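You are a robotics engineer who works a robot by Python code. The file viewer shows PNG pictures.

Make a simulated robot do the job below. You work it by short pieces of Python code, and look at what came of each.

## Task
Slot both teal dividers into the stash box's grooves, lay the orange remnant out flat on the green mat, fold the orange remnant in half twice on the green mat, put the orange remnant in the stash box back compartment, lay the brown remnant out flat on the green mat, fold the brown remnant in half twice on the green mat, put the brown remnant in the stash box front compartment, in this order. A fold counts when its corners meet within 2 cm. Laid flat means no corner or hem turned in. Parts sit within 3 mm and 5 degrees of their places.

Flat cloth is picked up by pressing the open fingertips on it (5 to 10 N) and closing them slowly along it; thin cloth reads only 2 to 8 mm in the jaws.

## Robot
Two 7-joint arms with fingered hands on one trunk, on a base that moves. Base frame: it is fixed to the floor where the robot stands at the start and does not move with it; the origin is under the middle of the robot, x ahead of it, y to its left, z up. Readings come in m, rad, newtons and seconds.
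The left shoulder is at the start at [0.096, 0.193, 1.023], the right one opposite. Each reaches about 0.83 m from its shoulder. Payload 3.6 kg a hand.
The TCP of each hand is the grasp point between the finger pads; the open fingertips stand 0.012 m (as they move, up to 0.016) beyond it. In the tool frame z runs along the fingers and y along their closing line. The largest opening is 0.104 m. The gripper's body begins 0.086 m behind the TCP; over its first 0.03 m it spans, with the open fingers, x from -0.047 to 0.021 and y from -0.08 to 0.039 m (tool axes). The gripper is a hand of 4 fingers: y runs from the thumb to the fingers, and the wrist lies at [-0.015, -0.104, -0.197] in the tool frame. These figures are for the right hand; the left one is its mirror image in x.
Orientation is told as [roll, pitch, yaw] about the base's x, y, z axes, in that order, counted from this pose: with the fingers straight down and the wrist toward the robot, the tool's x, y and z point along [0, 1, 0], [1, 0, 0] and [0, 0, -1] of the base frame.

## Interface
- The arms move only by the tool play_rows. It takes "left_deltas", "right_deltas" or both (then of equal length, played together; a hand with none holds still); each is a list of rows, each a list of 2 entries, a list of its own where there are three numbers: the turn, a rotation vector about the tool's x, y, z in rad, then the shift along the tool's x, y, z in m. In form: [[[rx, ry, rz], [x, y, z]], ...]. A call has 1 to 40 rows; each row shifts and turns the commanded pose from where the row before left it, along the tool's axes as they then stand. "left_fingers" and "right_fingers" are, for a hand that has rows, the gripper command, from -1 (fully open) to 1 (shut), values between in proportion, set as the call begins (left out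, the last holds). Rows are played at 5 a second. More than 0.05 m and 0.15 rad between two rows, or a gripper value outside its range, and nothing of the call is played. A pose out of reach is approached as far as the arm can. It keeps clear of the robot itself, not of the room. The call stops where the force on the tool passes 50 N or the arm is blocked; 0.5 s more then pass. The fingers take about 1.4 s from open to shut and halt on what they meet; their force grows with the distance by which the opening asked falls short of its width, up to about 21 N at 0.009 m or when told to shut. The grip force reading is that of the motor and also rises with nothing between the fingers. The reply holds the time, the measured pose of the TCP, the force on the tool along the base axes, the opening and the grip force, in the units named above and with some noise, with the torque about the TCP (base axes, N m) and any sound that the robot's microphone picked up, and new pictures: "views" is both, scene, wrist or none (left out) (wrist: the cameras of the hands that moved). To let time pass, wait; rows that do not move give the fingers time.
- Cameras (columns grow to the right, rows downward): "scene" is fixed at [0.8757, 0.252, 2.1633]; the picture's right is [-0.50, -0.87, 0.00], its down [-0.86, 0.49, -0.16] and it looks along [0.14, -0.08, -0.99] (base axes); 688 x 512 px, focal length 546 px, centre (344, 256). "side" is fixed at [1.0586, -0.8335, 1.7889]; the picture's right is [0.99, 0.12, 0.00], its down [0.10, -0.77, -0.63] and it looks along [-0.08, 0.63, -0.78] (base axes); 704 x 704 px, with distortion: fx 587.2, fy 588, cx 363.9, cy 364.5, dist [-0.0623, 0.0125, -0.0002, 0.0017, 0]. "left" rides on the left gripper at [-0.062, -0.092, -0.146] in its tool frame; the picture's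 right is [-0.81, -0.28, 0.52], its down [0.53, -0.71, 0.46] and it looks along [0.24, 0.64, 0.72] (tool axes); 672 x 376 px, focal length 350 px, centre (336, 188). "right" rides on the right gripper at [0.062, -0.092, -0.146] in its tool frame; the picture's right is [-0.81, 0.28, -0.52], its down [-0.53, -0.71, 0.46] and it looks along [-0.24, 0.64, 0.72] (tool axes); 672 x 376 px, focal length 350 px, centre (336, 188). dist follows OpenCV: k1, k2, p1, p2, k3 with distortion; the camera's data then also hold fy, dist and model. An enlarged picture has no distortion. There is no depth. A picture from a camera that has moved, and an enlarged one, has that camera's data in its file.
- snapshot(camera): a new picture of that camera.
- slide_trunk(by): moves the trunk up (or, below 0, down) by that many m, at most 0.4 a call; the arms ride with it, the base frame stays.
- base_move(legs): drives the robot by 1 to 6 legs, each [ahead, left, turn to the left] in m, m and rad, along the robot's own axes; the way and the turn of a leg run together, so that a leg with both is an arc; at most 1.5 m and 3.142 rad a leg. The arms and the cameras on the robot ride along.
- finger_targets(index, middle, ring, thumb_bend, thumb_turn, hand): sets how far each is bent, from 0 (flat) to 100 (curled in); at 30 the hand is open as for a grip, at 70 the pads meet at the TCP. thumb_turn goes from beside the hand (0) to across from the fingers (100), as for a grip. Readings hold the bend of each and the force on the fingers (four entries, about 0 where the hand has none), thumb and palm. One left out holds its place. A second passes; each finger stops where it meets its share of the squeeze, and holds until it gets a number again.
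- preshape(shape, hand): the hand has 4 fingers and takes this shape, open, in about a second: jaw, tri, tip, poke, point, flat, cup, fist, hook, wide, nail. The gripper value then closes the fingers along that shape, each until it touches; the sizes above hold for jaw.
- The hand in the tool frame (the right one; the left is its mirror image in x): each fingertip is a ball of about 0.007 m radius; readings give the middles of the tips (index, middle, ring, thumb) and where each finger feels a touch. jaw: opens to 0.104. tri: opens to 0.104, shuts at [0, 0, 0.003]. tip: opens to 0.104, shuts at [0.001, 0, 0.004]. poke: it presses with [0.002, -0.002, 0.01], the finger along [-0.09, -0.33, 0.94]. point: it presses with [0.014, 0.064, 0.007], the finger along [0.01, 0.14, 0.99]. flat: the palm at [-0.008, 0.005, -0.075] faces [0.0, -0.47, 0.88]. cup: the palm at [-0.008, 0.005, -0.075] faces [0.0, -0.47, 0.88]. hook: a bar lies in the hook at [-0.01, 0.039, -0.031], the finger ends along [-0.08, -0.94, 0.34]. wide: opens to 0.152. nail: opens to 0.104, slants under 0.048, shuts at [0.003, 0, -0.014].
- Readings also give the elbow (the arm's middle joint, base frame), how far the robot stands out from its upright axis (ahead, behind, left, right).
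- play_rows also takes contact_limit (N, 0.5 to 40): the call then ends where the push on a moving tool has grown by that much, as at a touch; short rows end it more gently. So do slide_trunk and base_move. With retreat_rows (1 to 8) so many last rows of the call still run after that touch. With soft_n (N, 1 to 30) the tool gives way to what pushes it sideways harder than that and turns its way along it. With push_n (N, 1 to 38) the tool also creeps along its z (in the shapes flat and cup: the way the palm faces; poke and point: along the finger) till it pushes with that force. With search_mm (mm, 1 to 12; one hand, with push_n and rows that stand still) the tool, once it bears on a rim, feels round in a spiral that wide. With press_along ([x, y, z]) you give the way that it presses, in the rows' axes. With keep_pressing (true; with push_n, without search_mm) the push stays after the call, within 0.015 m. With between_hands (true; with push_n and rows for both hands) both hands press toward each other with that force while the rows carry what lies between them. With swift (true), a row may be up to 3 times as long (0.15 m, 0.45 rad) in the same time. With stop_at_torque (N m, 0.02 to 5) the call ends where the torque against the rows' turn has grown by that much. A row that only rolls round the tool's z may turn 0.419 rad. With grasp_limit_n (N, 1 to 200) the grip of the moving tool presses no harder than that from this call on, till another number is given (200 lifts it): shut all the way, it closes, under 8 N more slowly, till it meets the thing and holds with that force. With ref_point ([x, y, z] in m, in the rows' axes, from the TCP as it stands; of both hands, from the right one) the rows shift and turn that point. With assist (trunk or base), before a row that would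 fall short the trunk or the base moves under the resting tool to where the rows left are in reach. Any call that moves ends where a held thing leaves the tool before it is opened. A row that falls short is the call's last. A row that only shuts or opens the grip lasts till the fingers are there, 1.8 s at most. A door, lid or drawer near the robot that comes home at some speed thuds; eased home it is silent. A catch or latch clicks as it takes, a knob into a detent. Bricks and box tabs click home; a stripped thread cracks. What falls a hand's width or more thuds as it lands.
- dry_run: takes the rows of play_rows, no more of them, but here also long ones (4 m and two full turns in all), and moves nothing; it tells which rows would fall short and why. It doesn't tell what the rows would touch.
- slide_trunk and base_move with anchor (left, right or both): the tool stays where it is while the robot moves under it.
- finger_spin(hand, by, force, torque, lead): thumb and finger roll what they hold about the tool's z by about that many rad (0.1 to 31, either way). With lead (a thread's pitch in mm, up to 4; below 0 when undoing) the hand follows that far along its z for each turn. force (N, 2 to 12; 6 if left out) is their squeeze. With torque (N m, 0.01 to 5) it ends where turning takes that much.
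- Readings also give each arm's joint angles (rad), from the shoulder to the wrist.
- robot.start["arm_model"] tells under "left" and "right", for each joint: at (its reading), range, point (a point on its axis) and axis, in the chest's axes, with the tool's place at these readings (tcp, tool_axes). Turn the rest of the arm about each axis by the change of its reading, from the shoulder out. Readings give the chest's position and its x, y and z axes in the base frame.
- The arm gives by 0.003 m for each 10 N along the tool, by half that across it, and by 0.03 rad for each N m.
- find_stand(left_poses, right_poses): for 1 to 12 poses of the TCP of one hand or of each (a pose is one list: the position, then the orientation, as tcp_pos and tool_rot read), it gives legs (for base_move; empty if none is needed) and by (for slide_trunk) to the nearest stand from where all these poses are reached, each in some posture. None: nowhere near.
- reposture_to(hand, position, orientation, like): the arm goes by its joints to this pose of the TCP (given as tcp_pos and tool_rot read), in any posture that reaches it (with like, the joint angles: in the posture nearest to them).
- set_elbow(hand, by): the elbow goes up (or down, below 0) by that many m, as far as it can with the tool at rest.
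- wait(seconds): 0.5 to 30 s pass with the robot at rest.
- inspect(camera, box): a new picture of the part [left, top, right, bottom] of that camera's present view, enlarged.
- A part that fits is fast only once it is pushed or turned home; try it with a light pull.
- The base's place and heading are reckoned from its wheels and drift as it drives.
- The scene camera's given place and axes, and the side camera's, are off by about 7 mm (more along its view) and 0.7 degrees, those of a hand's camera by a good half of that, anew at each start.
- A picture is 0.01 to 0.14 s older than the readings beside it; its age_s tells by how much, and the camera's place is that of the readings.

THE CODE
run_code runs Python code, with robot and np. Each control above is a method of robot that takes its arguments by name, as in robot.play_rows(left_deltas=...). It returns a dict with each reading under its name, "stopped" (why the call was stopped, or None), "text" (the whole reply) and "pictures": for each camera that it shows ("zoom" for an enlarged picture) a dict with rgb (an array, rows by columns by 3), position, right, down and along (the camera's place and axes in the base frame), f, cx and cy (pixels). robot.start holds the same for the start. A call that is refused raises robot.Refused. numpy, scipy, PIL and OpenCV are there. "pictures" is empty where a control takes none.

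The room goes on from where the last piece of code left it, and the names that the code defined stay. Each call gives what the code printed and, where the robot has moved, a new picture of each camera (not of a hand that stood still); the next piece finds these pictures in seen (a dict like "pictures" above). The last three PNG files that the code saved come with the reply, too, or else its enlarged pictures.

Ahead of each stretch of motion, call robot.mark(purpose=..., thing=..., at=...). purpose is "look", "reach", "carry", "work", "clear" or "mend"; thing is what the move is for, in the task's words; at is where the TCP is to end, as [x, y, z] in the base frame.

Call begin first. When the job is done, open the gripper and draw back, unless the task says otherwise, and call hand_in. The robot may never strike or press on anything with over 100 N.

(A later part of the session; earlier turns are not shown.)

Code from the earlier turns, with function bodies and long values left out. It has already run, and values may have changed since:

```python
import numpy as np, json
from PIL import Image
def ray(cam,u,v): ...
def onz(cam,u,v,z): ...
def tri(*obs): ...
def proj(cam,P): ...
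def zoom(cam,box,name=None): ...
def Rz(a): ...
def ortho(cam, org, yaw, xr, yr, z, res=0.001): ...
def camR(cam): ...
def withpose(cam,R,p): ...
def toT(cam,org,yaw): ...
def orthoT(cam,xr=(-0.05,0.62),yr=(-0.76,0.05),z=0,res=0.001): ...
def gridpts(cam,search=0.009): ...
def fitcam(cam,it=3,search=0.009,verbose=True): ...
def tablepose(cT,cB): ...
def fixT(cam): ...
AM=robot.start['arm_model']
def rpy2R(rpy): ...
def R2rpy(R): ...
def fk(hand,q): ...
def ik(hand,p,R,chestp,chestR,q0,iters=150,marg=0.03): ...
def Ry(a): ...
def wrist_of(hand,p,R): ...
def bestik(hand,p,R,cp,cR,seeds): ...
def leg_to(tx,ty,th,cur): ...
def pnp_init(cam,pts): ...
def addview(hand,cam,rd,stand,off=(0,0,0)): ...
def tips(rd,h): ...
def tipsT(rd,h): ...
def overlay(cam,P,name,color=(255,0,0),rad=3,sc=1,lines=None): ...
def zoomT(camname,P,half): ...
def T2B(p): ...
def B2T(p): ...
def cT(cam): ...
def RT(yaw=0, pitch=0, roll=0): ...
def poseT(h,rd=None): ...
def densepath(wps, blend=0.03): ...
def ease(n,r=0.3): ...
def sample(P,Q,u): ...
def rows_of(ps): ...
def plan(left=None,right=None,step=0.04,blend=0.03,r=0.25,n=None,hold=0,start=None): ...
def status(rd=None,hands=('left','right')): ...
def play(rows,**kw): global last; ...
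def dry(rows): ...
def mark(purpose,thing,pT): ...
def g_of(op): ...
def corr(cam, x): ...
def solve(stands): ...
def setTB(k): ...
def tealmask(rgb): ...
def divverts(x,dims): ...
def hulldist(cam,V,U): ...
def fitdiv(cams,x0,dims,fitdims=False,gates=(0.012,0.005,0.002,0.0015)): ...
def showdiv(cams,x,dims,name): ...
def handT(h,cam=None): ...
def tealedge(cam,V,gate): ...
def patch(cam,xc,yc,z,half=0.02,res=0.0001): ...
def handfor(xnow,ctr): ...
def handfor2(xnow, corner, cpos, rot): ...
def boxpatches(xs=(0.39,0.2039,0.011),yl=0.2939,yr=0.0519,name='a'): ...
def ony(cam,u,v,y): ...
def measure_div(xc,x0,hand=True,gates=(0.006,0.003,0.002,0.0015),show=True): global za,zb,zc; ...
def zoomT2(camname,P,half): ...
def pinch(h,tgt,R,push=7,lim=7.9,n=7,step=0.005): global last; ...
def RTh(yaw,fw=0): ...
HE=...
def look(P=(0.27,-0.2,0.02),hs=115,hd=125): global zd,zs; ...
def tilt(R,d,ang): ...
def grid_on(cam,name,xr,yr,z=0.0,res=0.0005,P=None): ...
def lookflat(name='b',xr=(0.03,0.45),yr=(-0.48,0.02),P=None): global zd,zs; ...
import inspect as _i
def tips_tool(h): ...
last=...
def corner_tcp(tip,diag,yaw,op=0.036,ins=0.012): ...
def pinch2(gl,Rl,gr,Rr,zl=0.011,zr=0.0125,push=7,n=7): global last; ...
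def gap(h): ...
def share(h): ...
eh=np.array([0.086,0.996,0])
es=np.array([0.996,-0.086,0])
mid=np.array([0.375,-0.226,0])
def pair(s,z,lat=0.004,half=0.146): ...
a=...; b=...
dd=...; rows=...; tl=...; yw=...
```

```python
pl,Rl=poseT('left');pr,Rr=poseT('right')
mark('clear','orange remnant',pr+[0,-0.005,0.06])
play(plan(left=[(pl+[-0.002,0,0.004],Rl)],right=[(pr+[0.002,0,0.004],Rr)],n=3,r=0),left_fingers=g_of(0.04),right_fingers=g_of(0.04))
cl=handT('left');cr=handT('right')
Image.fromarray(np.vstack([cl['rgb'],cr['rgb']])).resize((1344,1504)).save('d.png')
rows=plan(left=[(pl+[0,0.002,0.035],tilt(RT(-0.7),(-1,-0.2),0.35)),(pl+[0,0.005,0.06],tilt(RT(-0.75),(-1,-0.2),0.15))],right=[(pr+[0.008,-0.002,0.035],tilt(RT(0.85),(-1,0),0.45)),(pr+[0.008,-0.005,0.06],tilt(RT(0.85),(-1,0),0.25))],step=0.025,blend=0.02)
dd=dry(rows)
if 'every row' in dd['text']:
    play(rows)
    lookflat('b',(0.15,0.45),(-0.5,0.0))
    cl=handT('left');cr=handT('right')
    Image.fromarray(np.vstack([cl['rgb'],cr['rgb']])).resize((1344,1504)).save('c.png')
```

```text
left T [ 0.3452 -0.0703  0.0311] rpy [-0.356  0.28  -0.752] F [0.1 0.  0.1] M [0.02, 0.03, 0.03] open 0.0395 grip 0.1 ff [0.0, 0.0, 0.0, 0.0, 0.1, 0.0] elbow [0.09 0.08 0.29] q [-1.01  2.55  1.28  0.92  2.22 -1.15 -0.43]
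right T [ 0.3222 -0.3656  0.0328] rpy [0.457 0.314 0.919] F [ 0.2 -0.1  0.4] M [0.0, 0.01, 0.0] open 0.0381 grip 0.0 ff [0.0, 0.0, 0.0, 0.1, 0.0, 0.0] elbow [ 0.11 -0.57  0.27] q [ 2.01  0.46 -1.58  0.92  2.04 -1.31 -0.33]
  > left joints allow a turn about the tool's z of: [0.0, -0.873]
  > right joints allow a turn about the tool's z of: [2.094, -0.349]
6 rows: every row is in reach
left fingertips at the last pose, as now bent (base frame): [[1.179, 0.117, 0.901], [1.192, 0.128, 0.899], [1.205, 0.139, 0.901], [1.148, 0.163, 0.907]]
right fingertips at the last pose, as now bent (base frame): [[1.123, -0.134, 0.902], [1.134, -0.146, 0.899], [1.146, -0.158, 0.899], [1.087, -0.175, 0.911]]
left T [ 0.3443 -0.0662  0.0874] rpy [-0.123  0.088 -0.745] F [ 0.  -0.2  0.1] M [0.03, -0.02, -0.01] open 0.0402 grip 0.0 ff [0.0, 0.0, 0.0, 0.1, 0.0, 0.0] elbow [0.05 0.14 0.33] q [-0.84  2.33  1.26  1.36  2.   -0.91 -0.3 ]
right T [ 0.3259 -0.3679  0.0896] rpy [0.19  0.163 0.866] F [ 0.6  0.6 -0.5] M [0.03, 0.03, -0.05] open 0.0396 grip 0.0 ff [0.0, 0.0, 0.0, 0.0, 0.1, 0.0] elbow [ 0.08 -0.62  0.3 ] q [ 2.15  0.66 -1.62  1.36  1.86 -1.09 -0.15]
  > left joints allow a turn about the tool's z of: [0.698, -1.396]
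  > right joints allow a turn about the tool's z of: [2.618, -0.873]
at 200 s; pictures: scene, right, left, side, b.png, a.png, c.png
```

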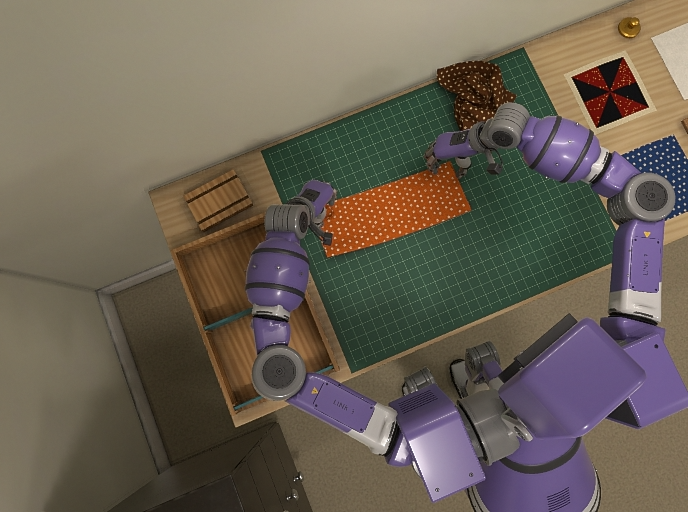

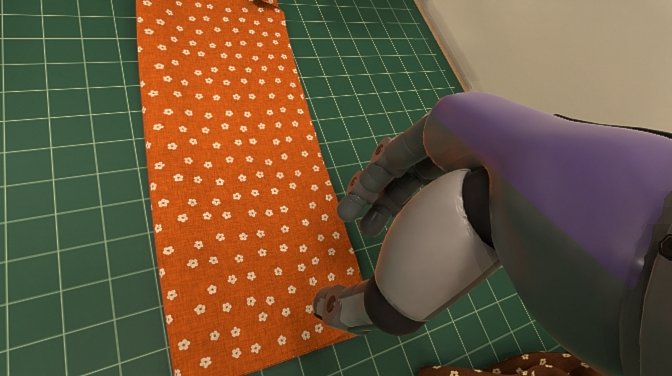

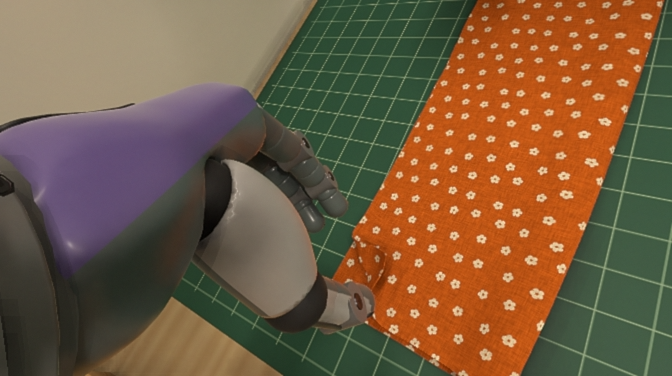

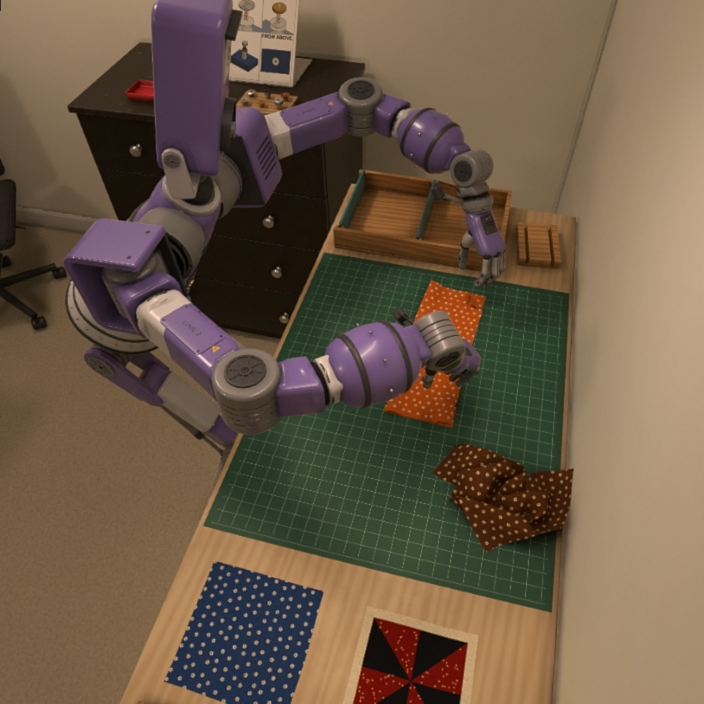

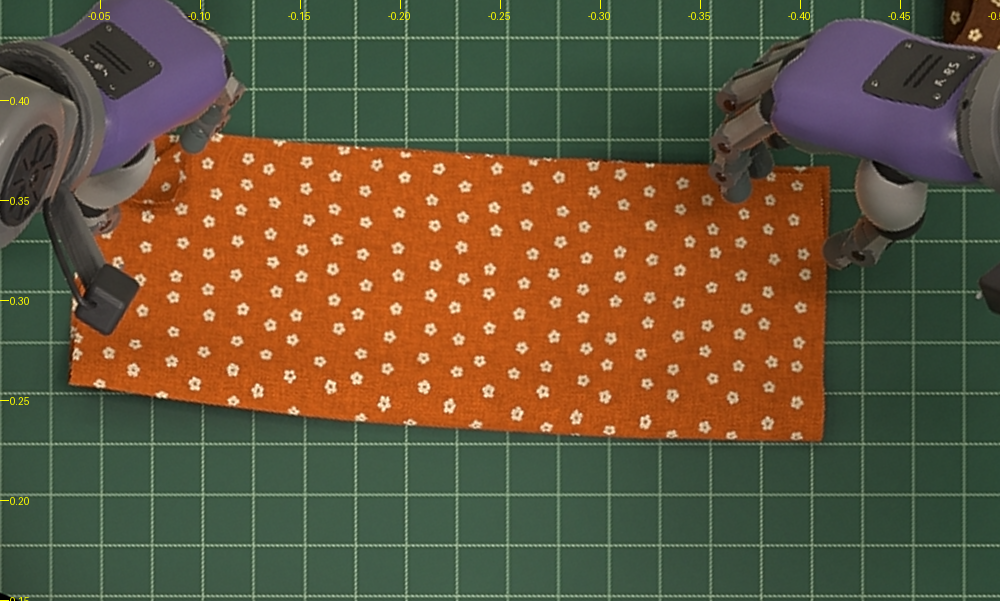

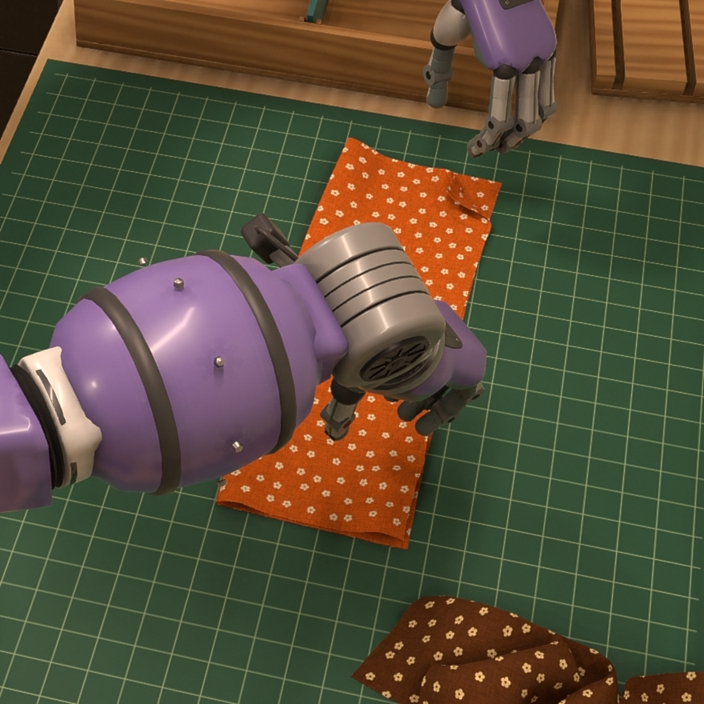

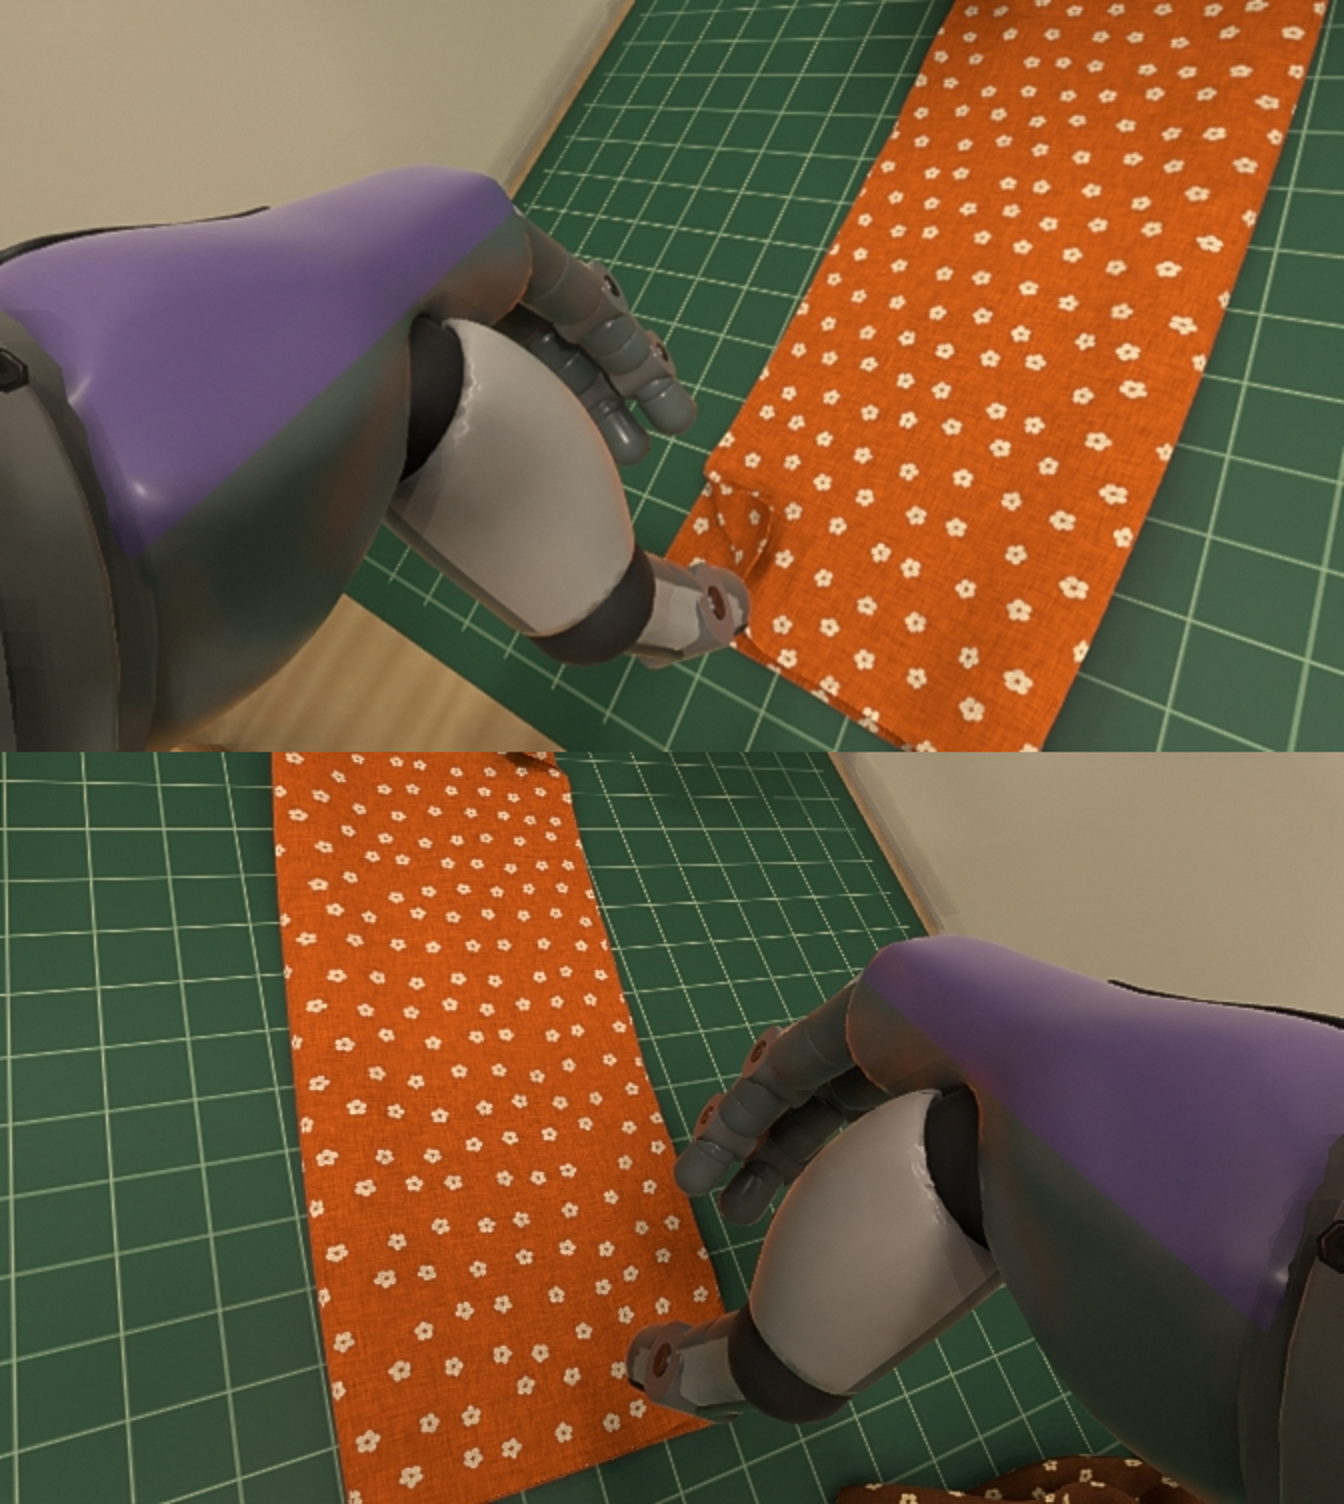

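```python
z2=zoomT('side',(0.36,-0.07,0.005),26);Image.fromarray(z2['rgb']).save('a.png')
zl=cT(corr(robot.inspect(camera='left',box=[300,215,440,330])['pictures']['zoom'],HE['left']))
zr=cT(corr(robot.inspect(camera='right',box=[220,0,320,56])['pictures']['zoom'],HE['right']))
Image.fromarray(np.vstack([zl['rgb'],zr['rgb']])).save('b.png')
z3=zoomT('scene',(0.36,-0.07,0.005),30);Image.fromarray(z3['rgb']).save('c.png')
```

```text
at 200 s; pictures: a.png, b.png, c.png
```

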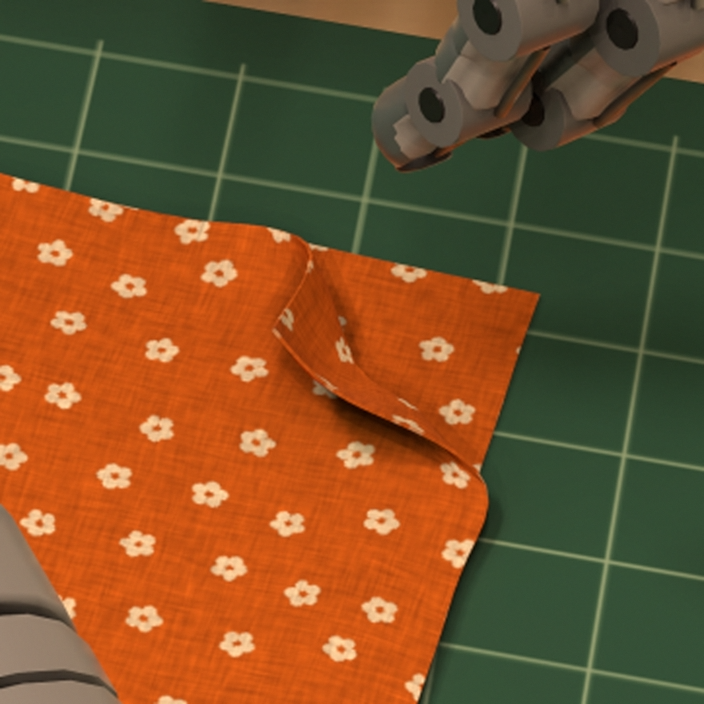

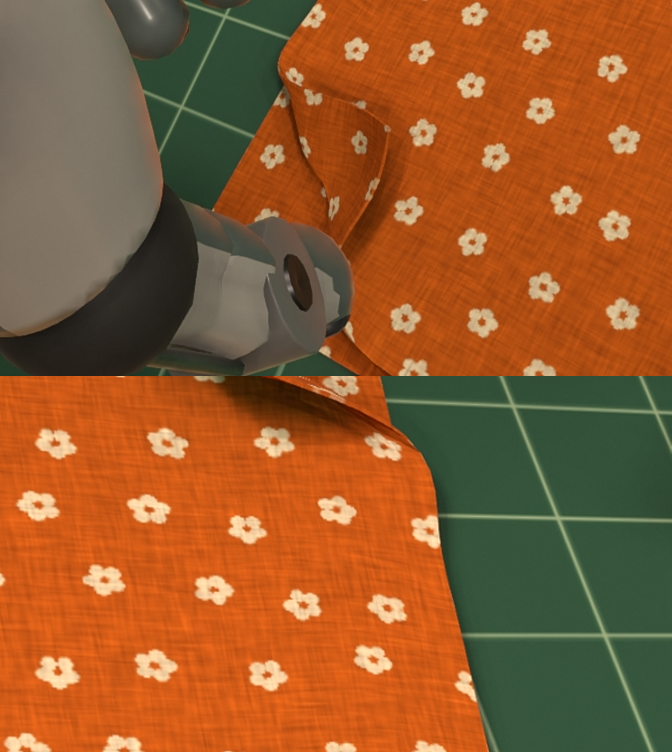

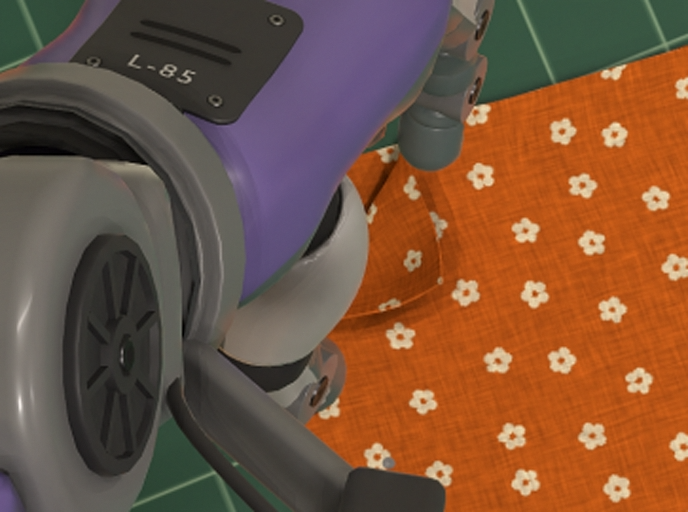

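```python
print('tip',tri((z2,274,331),(zl,390,128)),tri((z2,274,331),(z3,442,283)))
print('hem end',tri((z2,486,490),(zl,279,66)))
print('left end',onz(z2,300,243,0.006))
print('D',onz(z2,540,294,0.001))
print('crease mid',onz(z2,362,372,0.004),onz(zl,315,175,0.004))
print(tipsT(last,'left'))
```

```text
tip (array([ 0.3445, -0.0851,  0.0235]), [0.0005, 0.0005]) (array([ 0.3448, -0.085 ,  0.0236]), [0.0001, 0.0001])
hem end (array([ 0.3841, -0.0934,  0.0033]), [0.0005, 0.0005])
left end [ 0.346  -0.0448  0.006 ]
D [ 0.3878 -0.042   0.001 ]
crease mid [ 0.3606 -0.0711  0.004 ] [ 0.3636 -0.073   0.004 ]
[[ 0.3596 -0.0883  0.0822]
 [ 0.3707 -0.0765  0.0796]
 [ 0.3823 -0.0635  0.0809]
 [ 0.3228 -0.0473  0.0865]]
at 200 s; pictures: none, as the robot has not moved
```

```python
tt=tips_tool('left');Rs=RT(-0.75,0.15);off=Rs@tt[3]
u=np.array([0.72,0.69,0]);t0=np.array([0.3445,-0.085,0])-0.016*u;t1=np.array([0.3445,-0.085,0])+0.046*u
zt=np.array([0,0,1.])
rows=plan(left=[(t0+0.05*zt-off,Rs),(t0+0.013*zt-off,Rs),(t0+0.02*u+0.0115*zt-off,Rs),(t1+0.011*zt-off,Rs)],step=0.014,blend=0.007,hold=2)
dd=dry(rows)
if 'every row' in dd['text']:
    mark('mend','orange remnant',t1+0.011*zt-off)
    play(rows)
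    print(tipsT(last,'left'))
    z2=zoomT('side',(0.36,-0.07,0.005),30);Image.fromarray(z2['rgb']).save('a.png')
    cl=handT('left');Image.fromarray(cl['rgb']).resize((1344,752)).save('c.png')
```

```text
19 rows: every row is in reach
left fingertips at the last pose, as now bent (base frame): [[1.232, 0.104, 0.838], [1.245, 0.115, 0.838], [1.258, 0.127, 0.842], [1.202, 0.15, 0.831]]
left T [ 0.397  -0.0724  0.0188] rpy [-0.004 -0.147 -0.752] F [0.2 0.1 0.3] M [0.01, -0.01, 0.0] open 0.0402 grip 0.0 ff [0.1, 0.0, 0.1, 0.2, 0.0, 0.1] elbow [0.06 0.13 0.28] q [-1.05  2.37  1.28  1.26  2.06 -0.53 -0.55]
  > left joints allow a turn about the tool's z of: [0.524, 0.0]
[[ 0.4128 -0.0947  0.0193]
 [ 0.4243 -0.0831  0.0187]
 [ 0.4354 -0.07    0.0219]
 [ 0.3766 -0.0537  0.0113]]
at 204 s; pictures: scene, left, side, a.png, c.png
```

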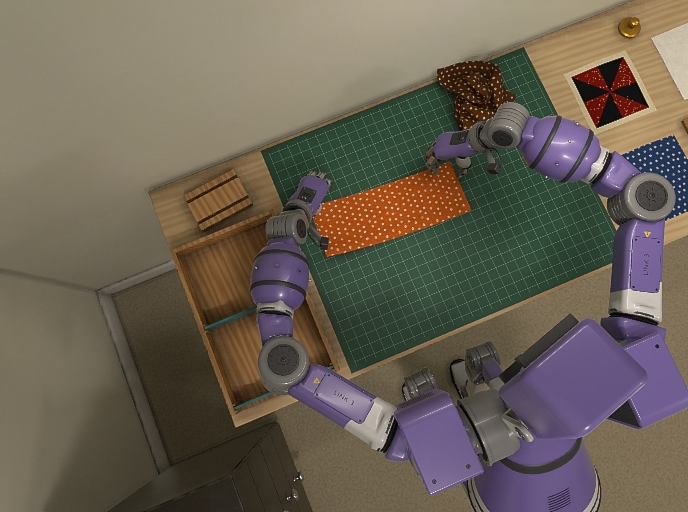

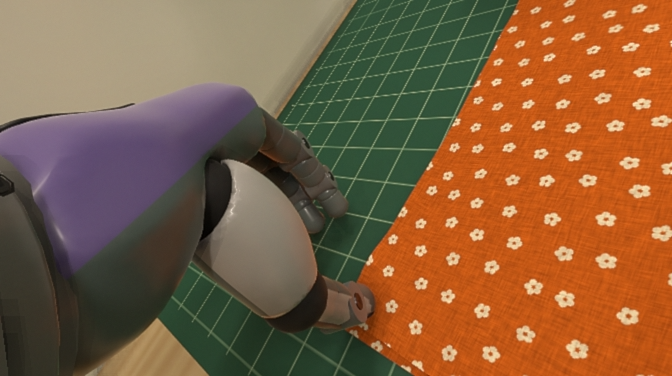

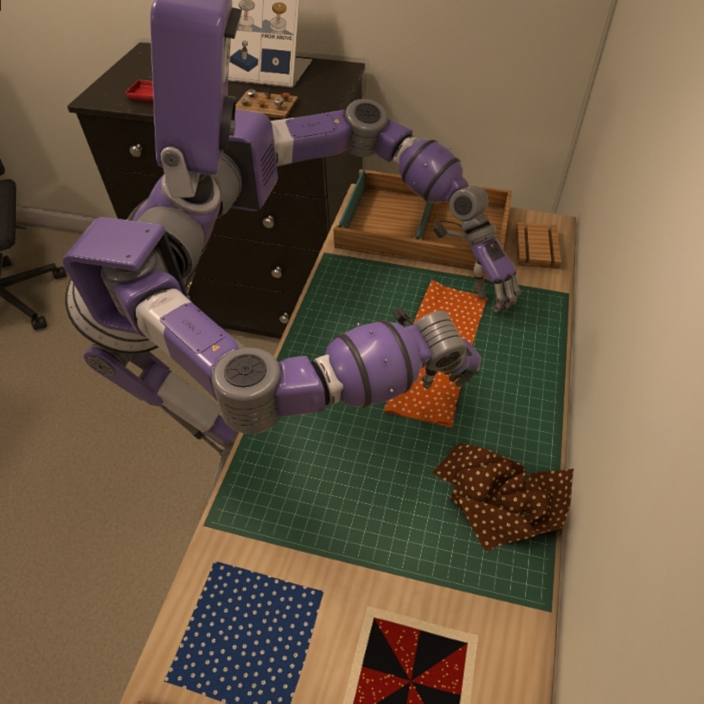

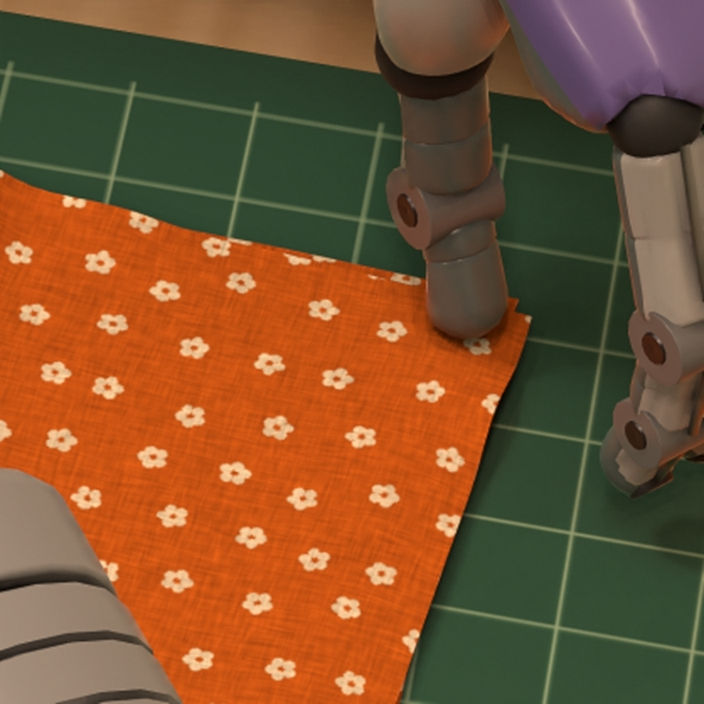

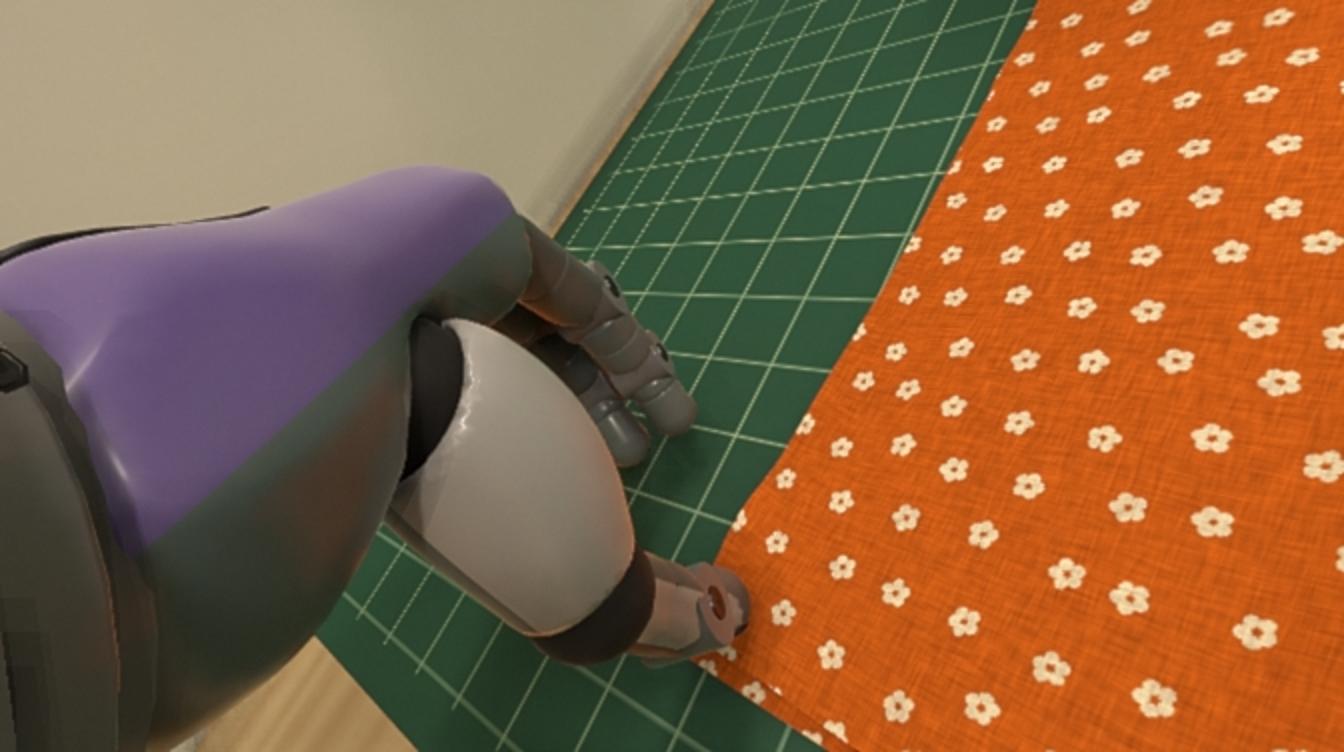

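```python
def poseB(p,R):
    return [float(v) for v in T2B(p)]+[float(v) for v in R2rpy(Rz(-0.1246)@R)]
print(poseB(*poseT('left')),last['left_tcp_pos'],last['left_tool_rot'])
LP=[((0.346,-0.380,0.013),RT(-1.5)),((0.355,-0.22,0.15),RT(-1.55,0.2)),((0.365,-0.095,0.03),RT(-1.6,0.45)),((0.345,-0.07,0.015),RT(-0.7)),((0.25,0.24,0.2),RT(-0.7)),((0.335,0.24,0.03),RT(-0.7))]
RP=[((0.25,-0.377,0.013),RT(1.4)),((0.262,-0.22,0.15),RT(1.35,-0.2)),((0.272,-0.09,0.03),RT(1.3,-0.5)),((0.335,-0.2,0.015),RT(0.7)),((0.25,0.10,0.2),RT(0.7)),((0.335,0.10,0.03),RT(0.7))]
for k in (3,6):
    r=robot.find_stand(left_poses=[poseB(*x) for x in LP[:k]],right_poses=[poseB(*x) for x in RP[:k]]);print(r['text'])
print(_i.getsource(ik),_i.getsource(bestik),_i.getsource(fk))
for j in robot.start['arm_model']['left']['joints'] if 'joints' in robot.start['arm_model']['left'] else []: print(j)
print(robot.start['arm_model']['right'])
```

```text
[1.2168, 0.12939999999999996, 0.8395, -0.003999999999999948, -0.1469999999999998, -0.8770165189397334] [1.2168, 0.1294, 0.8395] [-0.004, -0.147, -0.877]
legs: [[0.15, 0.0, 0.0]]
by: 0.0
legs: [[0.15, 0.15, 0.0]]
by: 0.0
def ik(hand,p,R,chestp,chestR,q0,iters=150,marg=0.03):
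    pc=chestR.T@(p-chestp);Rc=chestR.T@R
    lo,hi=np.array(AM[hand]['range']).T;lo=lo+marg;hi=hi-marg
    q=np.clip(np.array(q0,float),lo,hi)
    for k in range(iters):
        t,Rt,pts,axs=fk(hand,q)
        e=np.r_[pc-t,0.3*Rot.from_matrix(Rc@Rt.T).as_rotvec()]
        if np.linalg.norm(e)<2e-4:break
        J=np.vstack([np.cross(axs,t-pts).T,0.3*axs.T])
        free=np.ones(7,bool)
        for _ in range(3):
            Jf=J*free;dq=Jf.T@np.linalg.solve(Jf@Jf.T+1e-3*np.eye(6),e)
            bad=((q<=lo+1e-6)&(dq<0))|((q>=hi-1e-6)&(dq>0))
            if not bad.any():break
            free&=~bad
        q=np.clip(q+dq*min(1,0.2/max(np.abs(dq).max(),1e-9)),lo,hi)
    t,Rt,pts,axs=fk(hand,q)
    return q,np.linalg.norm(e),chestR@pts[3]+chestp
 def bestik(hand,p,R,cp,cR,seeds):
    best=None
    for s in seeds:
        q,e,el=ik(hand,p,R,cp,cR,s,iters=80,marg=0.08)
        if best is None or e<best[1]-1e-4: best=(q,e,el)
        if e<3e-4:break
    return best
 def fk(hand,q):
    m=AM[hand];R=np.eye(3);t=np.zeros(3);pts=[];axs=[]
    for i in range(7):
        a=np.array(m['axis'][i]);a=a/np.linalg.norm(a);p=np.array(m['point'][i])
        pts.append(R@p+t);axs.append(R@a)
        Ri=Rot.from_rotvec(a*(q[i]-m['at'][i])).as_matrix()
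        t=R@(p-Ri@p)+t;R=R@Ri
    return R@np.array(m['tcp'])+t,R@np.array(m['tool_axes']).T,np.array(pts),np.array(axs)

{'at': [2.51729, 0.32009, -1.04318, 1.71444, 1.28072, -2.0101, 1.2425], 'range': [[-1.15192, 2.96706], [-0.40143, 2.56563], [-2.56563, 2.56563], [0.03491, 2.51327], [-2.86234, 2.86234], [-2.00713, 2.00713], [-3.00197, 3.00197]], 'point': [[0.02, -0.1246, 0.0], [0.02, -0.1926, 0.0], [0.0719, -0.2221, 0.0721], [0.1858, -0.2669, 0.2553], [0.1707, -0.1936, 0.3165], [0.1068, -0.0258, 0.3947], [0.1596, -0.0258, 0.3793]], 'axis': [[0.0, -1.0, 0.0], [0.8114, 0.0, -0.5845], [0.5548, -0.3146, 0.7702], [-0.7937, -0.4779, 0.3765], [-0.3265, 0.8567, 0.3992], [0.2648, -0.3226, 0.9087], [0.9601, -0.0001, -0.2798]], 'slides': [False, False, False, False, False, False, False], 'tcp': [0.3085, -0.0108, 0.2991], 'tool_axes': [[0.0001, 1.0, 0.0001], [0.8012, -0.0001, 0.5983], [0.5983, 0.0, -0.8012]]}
at 204 s; pictures: scene, side
```

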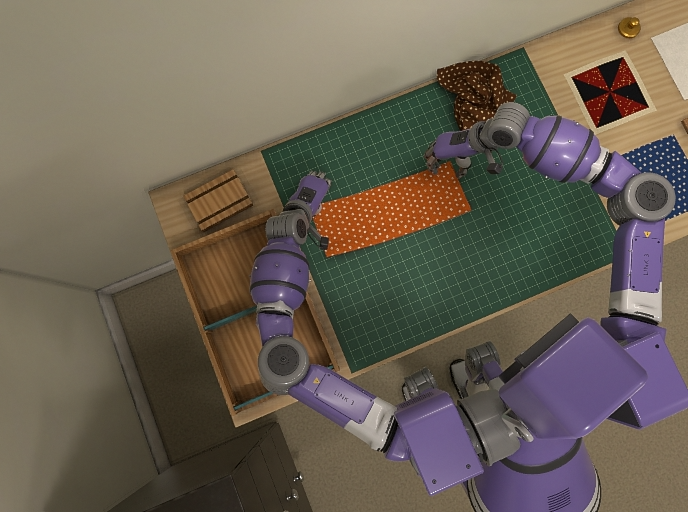

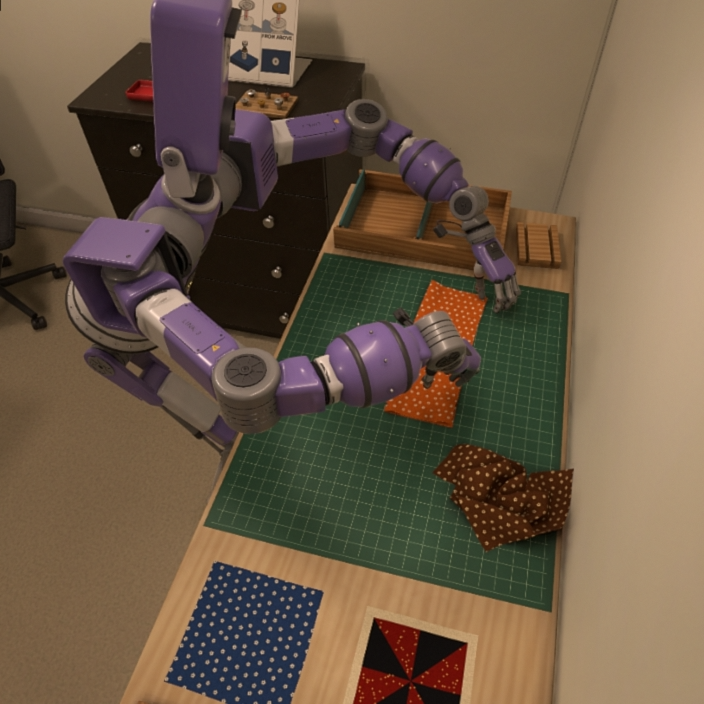

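```python
cp0=B2T(np.array(last['chest position']));cR0=Rz(0.1246)@np.array(last['chest axes']).T
print(cp0,cR0.round(3))
qL=np.array(last['left_joint angles']);qR=np.array(last['right_joint angles'])
print(np.array(AM['left']['range']))
def chain(h,PS,cp,q0,marg=0.05):
    out=[];q=q0
    for p,R in PS:
        q,e,el=ik(h,np.array(p,float),R,cp,cR0,q,iters=120,marg=marg);out.append((e,q.copy(),el))
    return out
for dx in (0.09,0.12):
  for dy in (0.0,0.05,0.1,0.15):
    for dz in (0,-0.05):
        cp=cp0+[dx,dy,dz]
        L=chain('left',LP,cp,qL);Rr_=chain('right',RP,cp,qR)
        print(dx,dy,dz,[round(x[0],3) for x in L],[round(x[0],3) for x in Rr_])
```

```text
[-0.2051 -0.2634  0.3093] [[ 0.852 -0.003  0.523]
 [ 0.003  1.     0.002]
 [-0.524  0.     0.852]]
[[-1.1519  2.9671]
 [-0.4014  2.5656]
 [-2.5656  2.5656]
 [ 0.0349  2.5133]
 [-2.8623  2.8623]
 [-2.0071  2.0071]
 [-3.002   3.002 ]]
0.09 0.0 0 [np.float64(0.107), np.float64(0.0), np.float64(0.009), np.float64(0.001), np.float64(0.0), np.float64(0.0)] [np.float64(0.0), np.float64(0.0), np.float64(0.0), np.float64(0.0), np.float64(0.046), np.float64(0.056)]
0.09 0.0 -0.05 [np.float64(0.1), np.float64(0.0), np.float64(0.0), np.float64(0.0), np.float64(0.0), np.float64(0.0)] [np.float64(0.0), np.float64(0.0), np.float64(0.0), np.float64(0.0), np.float64(0.046), np.float64(0.054)]
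0.09 0.05 0 [np.float64(0.146), np.float64(0.003), np.float64(0.007), np.float64(0.025), np.float64(0.0), np.float64(0.0)] [np.float64(0.0), np.float64(0.0), np.float64(0.0), np.float64(0.0), np.float64(0.002), np.float64(0.012)]
0.09 0.05 -0.05 [np.float64(0.14), np.float64(0.006), np.float64(0.0), np.float64(0.0), np.float64(0.0), np.float64(0.0)] [np.float64(0.0), np.float64(0.0), np.float64(0.0), np.float64(0.0), np.float64(0.003), np.float64(0.011)]
0.09 0.1 0 [np.float64(0.188), np.float64(0.038), np.float64(0.005), np.float64(0.05), np.float64(0.0), np.float64(0.0)] [np.float64(0.0), np.float64(0.0), np.float64(0.0), np.float64(0.0), np.float64(0.0), np.float64(0.0)]
0.09 0.1 -0.05 [np.float64(0.181), np.float64(0.04), np.float64(0.0), np.float64(0.0), np.float64(0.0), np.float64(0.0)] [np.float64(0.0), np.float64(0.0), np.float64(0.0), np.float64(0.0), np.float64(0.0), np.float64(0.0)]
0.09 0.15 0 [np.float64(0.23), np.float64(0.075), np.float64(0.004), np.float64(0.077), np.float64(0.0), np.float64(0.0)] [np.float64(0.0), np.float64(0.0), np.float64(0.0), np.float64(0.0), np.float64(0.0), np.float64(0.0)]
0.09 0.15 -0.05 [np.float64(0.223), np.float64(0.076), np.float64(0.0), np.float64(0.0), np.float64(0.0), np.float64(0.0)] [np.float64(0.0), np.float64(0.0), np.float64(0.0), np.float64(0.0), np.float64(0.0), np.float64(0.0)]
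0.12 0.0 0 [np.float64(0.096), np.float64(0.0), np.float64(0.003), np.float64(0.0), np.float64(0.0), np.float64(0.0)] [np.float64(0.0), np.float64(0.0), np.float64(0.0), np.float64(0.0), np.float64(0.047), np.float64(0.051)]
0.12 0.0 -0.05 [np.float64(0.09), np.float64(0.0), np.float64(0.0), np.float64(0.0), np.float64(0.0), np.float64(0.0)] [np.float64(0.0), np.float64(0.0), np.float64(0.0), np.float64(0.0), np.float64(0.046), np.float64(0.05)]
0.12 0.05 0 [np.float64(0.137), np.float64(0.0), np.float64(0.0), np.float64(0.023), np.float64(0.0), np.float64(0.0)] [np.float64(0.0), np.float64(0.0), np.float64(0.0), np.float64(0.0), np.float64(0.002), np.float64(0.006)]
0.12 0.05 -0.05 [np.float64(0.13), np.float64(0.0), np.float64(0.0), np.float64(0.0), np.float64(0.0), np.float64(0.0)] [np.float64(0.0), np.float64(0.0), np.float64(0.0), np.float64(0.0), np.float64(0.002), np.float64(0.005)]
0.12 0.1 0 [np.float64(0.179), np.float64(0.022), np.float64(0.0), np.float64(0.048), np.float64(0.0), np.float64(0.0)] [np.float64(0.0), np.float64(0.0), np.float64(0.0), np.float64(0.0), np.float64(0.0), np.float64(0.0)]
0.12 0.1 -0.05 [np.float64(0.172), np.float64(0.024), np.float64(0.0), np.float64(0.0), np.float64(0.0), np.float64(0.0)] [np.float64(0.0), np.float64(0.0), np.float64(0.0), np.float64(0.0), np.float64(0.0), np.float64(0.0)]
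0.12 0.15 0 [np.float64(0.222), np.float64(0.062), np.float64(0.0), np.float64(0.075), np.float64(0.0), np.float64(0.0)] [np.float64(0.0), np.float64(0.0), np.float64(0.0), np.float64(0.0), np.float64(0.0), np.float64(0.0)]
0.12 0.15 -0.05 [np.float64(0.215), np.float64(0.064), np.float64(0.0), np.float64(0.078), np.float64(0.0), np.float64(0.0)] [np.float64(0.0), np.float64(0.0), np.float64(0.0), np.float64(0.0), np.float64(0.0), np.float64(0.0)]
at 204 s; pictures: none, as the robot has not moved
```

```python
qL2=qL.copy();qL2[0]+=np.pi;qL2[1]=np.pi-qL[1];qL2[2]-=np.pi
q,e,el=ik('left',*poseT('left'),cp0,cR0,qL2);print(q.round(2),e,el)
qL2=q
for dx in (0.09,0.12):
  for dy in (0.05,0.1,0.12,0.15):
    for dz in (0,):
        cp=cp0+[dx,dy,dz]
        L=chain('left',LP,cp,qL2);Rr_=chain('right',RP,cp,qR)
        print(dx,dy,dz,[float(round(x[0],3)) for x in L],[float(round(x[0],3)) for x in Rr_])
cp=cp0+[0.12,0.1,0]
for x in chain('left',LP,cp,qL2)+chain('right',RP,cp,qR): print(x[1].round(2),x[2].round(2))
```

```text
[ 2.09  0.78 -1.87  1.26  2.06 -0.53 -0.56] 3.9748615278349916e-05 [0.0528 0.1285 0.2832]
0.09 0.05 0 [0.0, 0.0, 0.0, 0.0, 0.0, 0.0] [0.0, 0.0, 0.0, 0.0, 0.002, 0.012]
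0.09 0.1 0 [0.0, 0.0, 0.0, 0.0, 0.0, 0.0] [0.0, 0.0, 0.0, 0.0, 0.0, 0.0]
0.09 0.12 0 [0.0, 0.0, 0.0, 0.0, 0.0, 0.0] [0.0, 0.0, 0.0, 0.0, 0.0, 0.0]
0.09 0.15 0 [0.0, 0.0, 0.0, 0.0, 0.0, 0.0] [0.0, 0.0, 0.0, 0.0, 0.0, 0.0]
0.12 0.05 0 [0.0, 0.0, 0.0, 0.0, 0.0, 0.0] [0.0, 0.0, 0.0, 0.0, 0.002, 0.006]
0.12 0.1 0 [0.0, 0.0, 0.0, 0.0, 0.0, 0.0] [0.0, 0.0, 0.0, 0.0, 0.0, 0.0]
0.12 0.12 0 [0.0, 0.0, 0.0, 0.0, 0.0, 0.0] [0.0, 0.0, 0.0, 0.0, 0.0, 0.0]
0.12 0.15 0 [0.0, 0.0, 0.0, 0.0, 0.0, 0.0] [0.0, 0.0, 0.0, 0.0, 0.0, 0.0]
[ 2.13 -0.08 -1.89  1.2   1.94 -0.65 -0.39] [ 0.24 -0.02  0.29]
[ 2.24  0.54 -1.66  1.66  2.14 -0.79 -0.65] [0.21 0.17 0.33]
[ 1.75  0.83 -1.45  1.51  2.43 -0.91 -1.42] [0.15 0.24 0.22]
[ 2.28  0.86 -2.06  2.08  0.99 -0.68  0.82] [0.15 0.25 0.32]
[ 2.88  1.74 -1.9   1.91  1.9  -1.43 -0.46] [-0.08  0.34  0.27]
[ 2.6   1.47 -2.33  1.67  2.04 -0.77 -0.77] [-0.01  0.34  0.31]
[ 1.92  1.36 -1.65  2.1   1.88 -0.87 -0.87] [ 0.02 -0.65  0.28]
[ 2.27  0.8  -1.52  2.12  1.75 -1.2  -0.01] [ 0.17 -0.56  0.34]
[ 2.15  0.15 -1.75  1.68  1.55 -1.25  0.23] [ 0.25 -0.37  0.3 ]
[ 2.04  0.76 -1.77  2.09  0.9  -0.9   0.87] [ 0.18 -0.55  0.27]
[ 2.35 -0.2  -1.45  1.59  1.21 -1.36  1.16] [ 0.22 -0.26  0.37]
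[ 2.05 -0.21 -1.73  1.33  0.98 -1.03  1.05] [ 0.23 -0.26  0.27]
at 204 s; pictures: none, as the robot has not moved
```

```python
def jpath(h,q0,q1,cp,n=9):
    for s in np.linspace(0,1,n):
        t,Rt,pts,axs=fk(h,q0+(q1-q0)*s)
        print(round(s,2),'tcp',(cR0@t+cp).round(2),'z',(cR0@Rt[:,2]).round(2),'elbow',(cR0@pts[3]+cp).round(2),'wrist',(cR0@pts[5]+cp).round(2))
qs,e,_=ik('left',np.array([0.24,-0.09,0.12]),RT(-0.9),cp0,cR0,qL);print(qs.round(2),e)
qe,e,_=ik('left',np.array([0.23,-0.22,0.14]),RT(-1.3),cp0,cR0,np.array([2.2,0.9,-1.66,2.1,1.8,-0.8,-0.3]));print(qe.round(2),e)
jpath('left',qs,qe,cp0)
```

```text
[-0.58  2.07  1.08  1.96  1.79 -0.76 -0.11] 3.502036143809319e-05
[ 2.28  0.76 -1.65  1.84  1.85 -0.94 -0.28] 4.5427558910704784e-05
0.0 tcp [ 0.24 -0.09  0.12] z [ 0.  0. -1.] elbow [-0.03  0.19  0.36] wrist [0.19 0.   0.32]
0.12 tcp [0.24 0.01 0.14] z [ 0.03  0.04 -1.  ] elbow [-0.09  0.22  0.37] wrist [0.16 0.08 0.34]
0.25 tcp [0.23 0.07 0.14] z [ 0.04 -0.02 -1.  ] elbow [-0.14  0.23  0.35] wrist [0.14 0.14 0.33]
0.38 tcp [0.22 0.08 0.12] z [ 0.05 -0.16 -0.99] elbow [-0.16  0.24  0.3 ] wrist [0.12 0.17 0.3 ]
0.5 tcp [0.22 0.04 0.1 ] z [ 0.04 -0.3  -0.95] elbow [-0.15  0.24  0.25] wrist [0.13 0.16 0.27]
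0.62 tcp [ 0.24 -0.04  0.1 ] z [-0.   -0.39 -0.92] elbow [-0.1   0.22  0.22] wrist [0.16 0.11 0.25]
0.75 tcp [ 0.24 -0.12  0.12] z [-0.06 -0.38 -0.92] elbow [-0.04  0.2   0.23] wrist [0.2  0.04 0.27]
0.88 tcp [ 0.23 -0.19  0.13] z [-0.07 -0.24 -0.97] elbow [0.02 0.16 0.26] wrist [ 0.22 -0.05  0.3 ]
1.0 tcp [ 0.23 -0.22  0.14] z [ 0.  0. -1.] elbow [0.05 0.12 0.33] wrist [ 0.22 -0.12  0.34]
at 204 s; pictures: none, as the robot has not moved
```

```python
pl,Rl=poseT('left');pr,Rr=poseT('right')
mark('clear','orange remnant',(0.24,-0.09,0.16))
rows=plan(left=[(pl+[0,0,0.05],Rl),((0.24,-0.09,0.16),RT(-0.95))],right=[((0.15,-0.485,0.11),RT(1.4))],step=0.04,blend=0.03)
dd=dry(rows)
if 'every row' in dd['text']:
    play(rows,left_fingers=g_of(0.033),right_fingers=g_of(0.033))
    lookflat('b',(0.15,0.45),(-0.5,0.0))
    z2=zoomT('side',(0.36,-0.07,0.005),30);z1=zoomT('side',(0.30,-0.40,0.005),45)
    Image.fromarray(np.hstack([z2['rgb'],z1['rgb']])).save('c.png')
```

```text
7 rows: every row is in reach
left fingertips at the last pose, as now bent (base frame): [[1.068, 0.105, 0.974], [1.083, 0.113, 0.975], [1.098, 0.121, 0.979], [1.047, 0.156, 0.975]]
right fingertips at the last pose, as now bent (base frame): [[0.922, -0.223, 0.925], [0.938, -0.228, 0.925], [0.954, -0.232, 0.929], [0.912, -0.278, 0.927]]
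left T [ 0.241  -0.0906  0.1589] rpy [ 0.008 -0.003 -0.946] F [-0.4  0.6 -0.4] M [0.01, 0.02, 0.01] open 0.0317 grip 0.0 ff [0.1, 0.0, 0.0, 0.0, 0.0, 0.1] elbow [-0.03  0.19  0.37] q [-0.52  2.08  1.14  1.93  1.9  -0.85 -0.18]
right T [ 0.1508 -0.4874  0.1091] rpy [-0.004  0.002  1.402] F [-0.4  0.2  1.1] M [-0.02, 0.0, 0.0] open 0.0322 grip 0.1 ff [0.0, 0.0, 0.0, 0.0, 0.0, 0.1] elbow [-0.09 -0.76  0.3 ] q [ 2.11  1.37 -1.52  2.06  2.03 -1.12 -0.8 ]
  > left joints allow a turn about the tool's z of: [1.571, -2.094]
  > right joints allow a turn about the tool's z of: [1.222, -2.793]
at 205 s; pictures: scene, right, left, side, b.png, a.png, c.png
```

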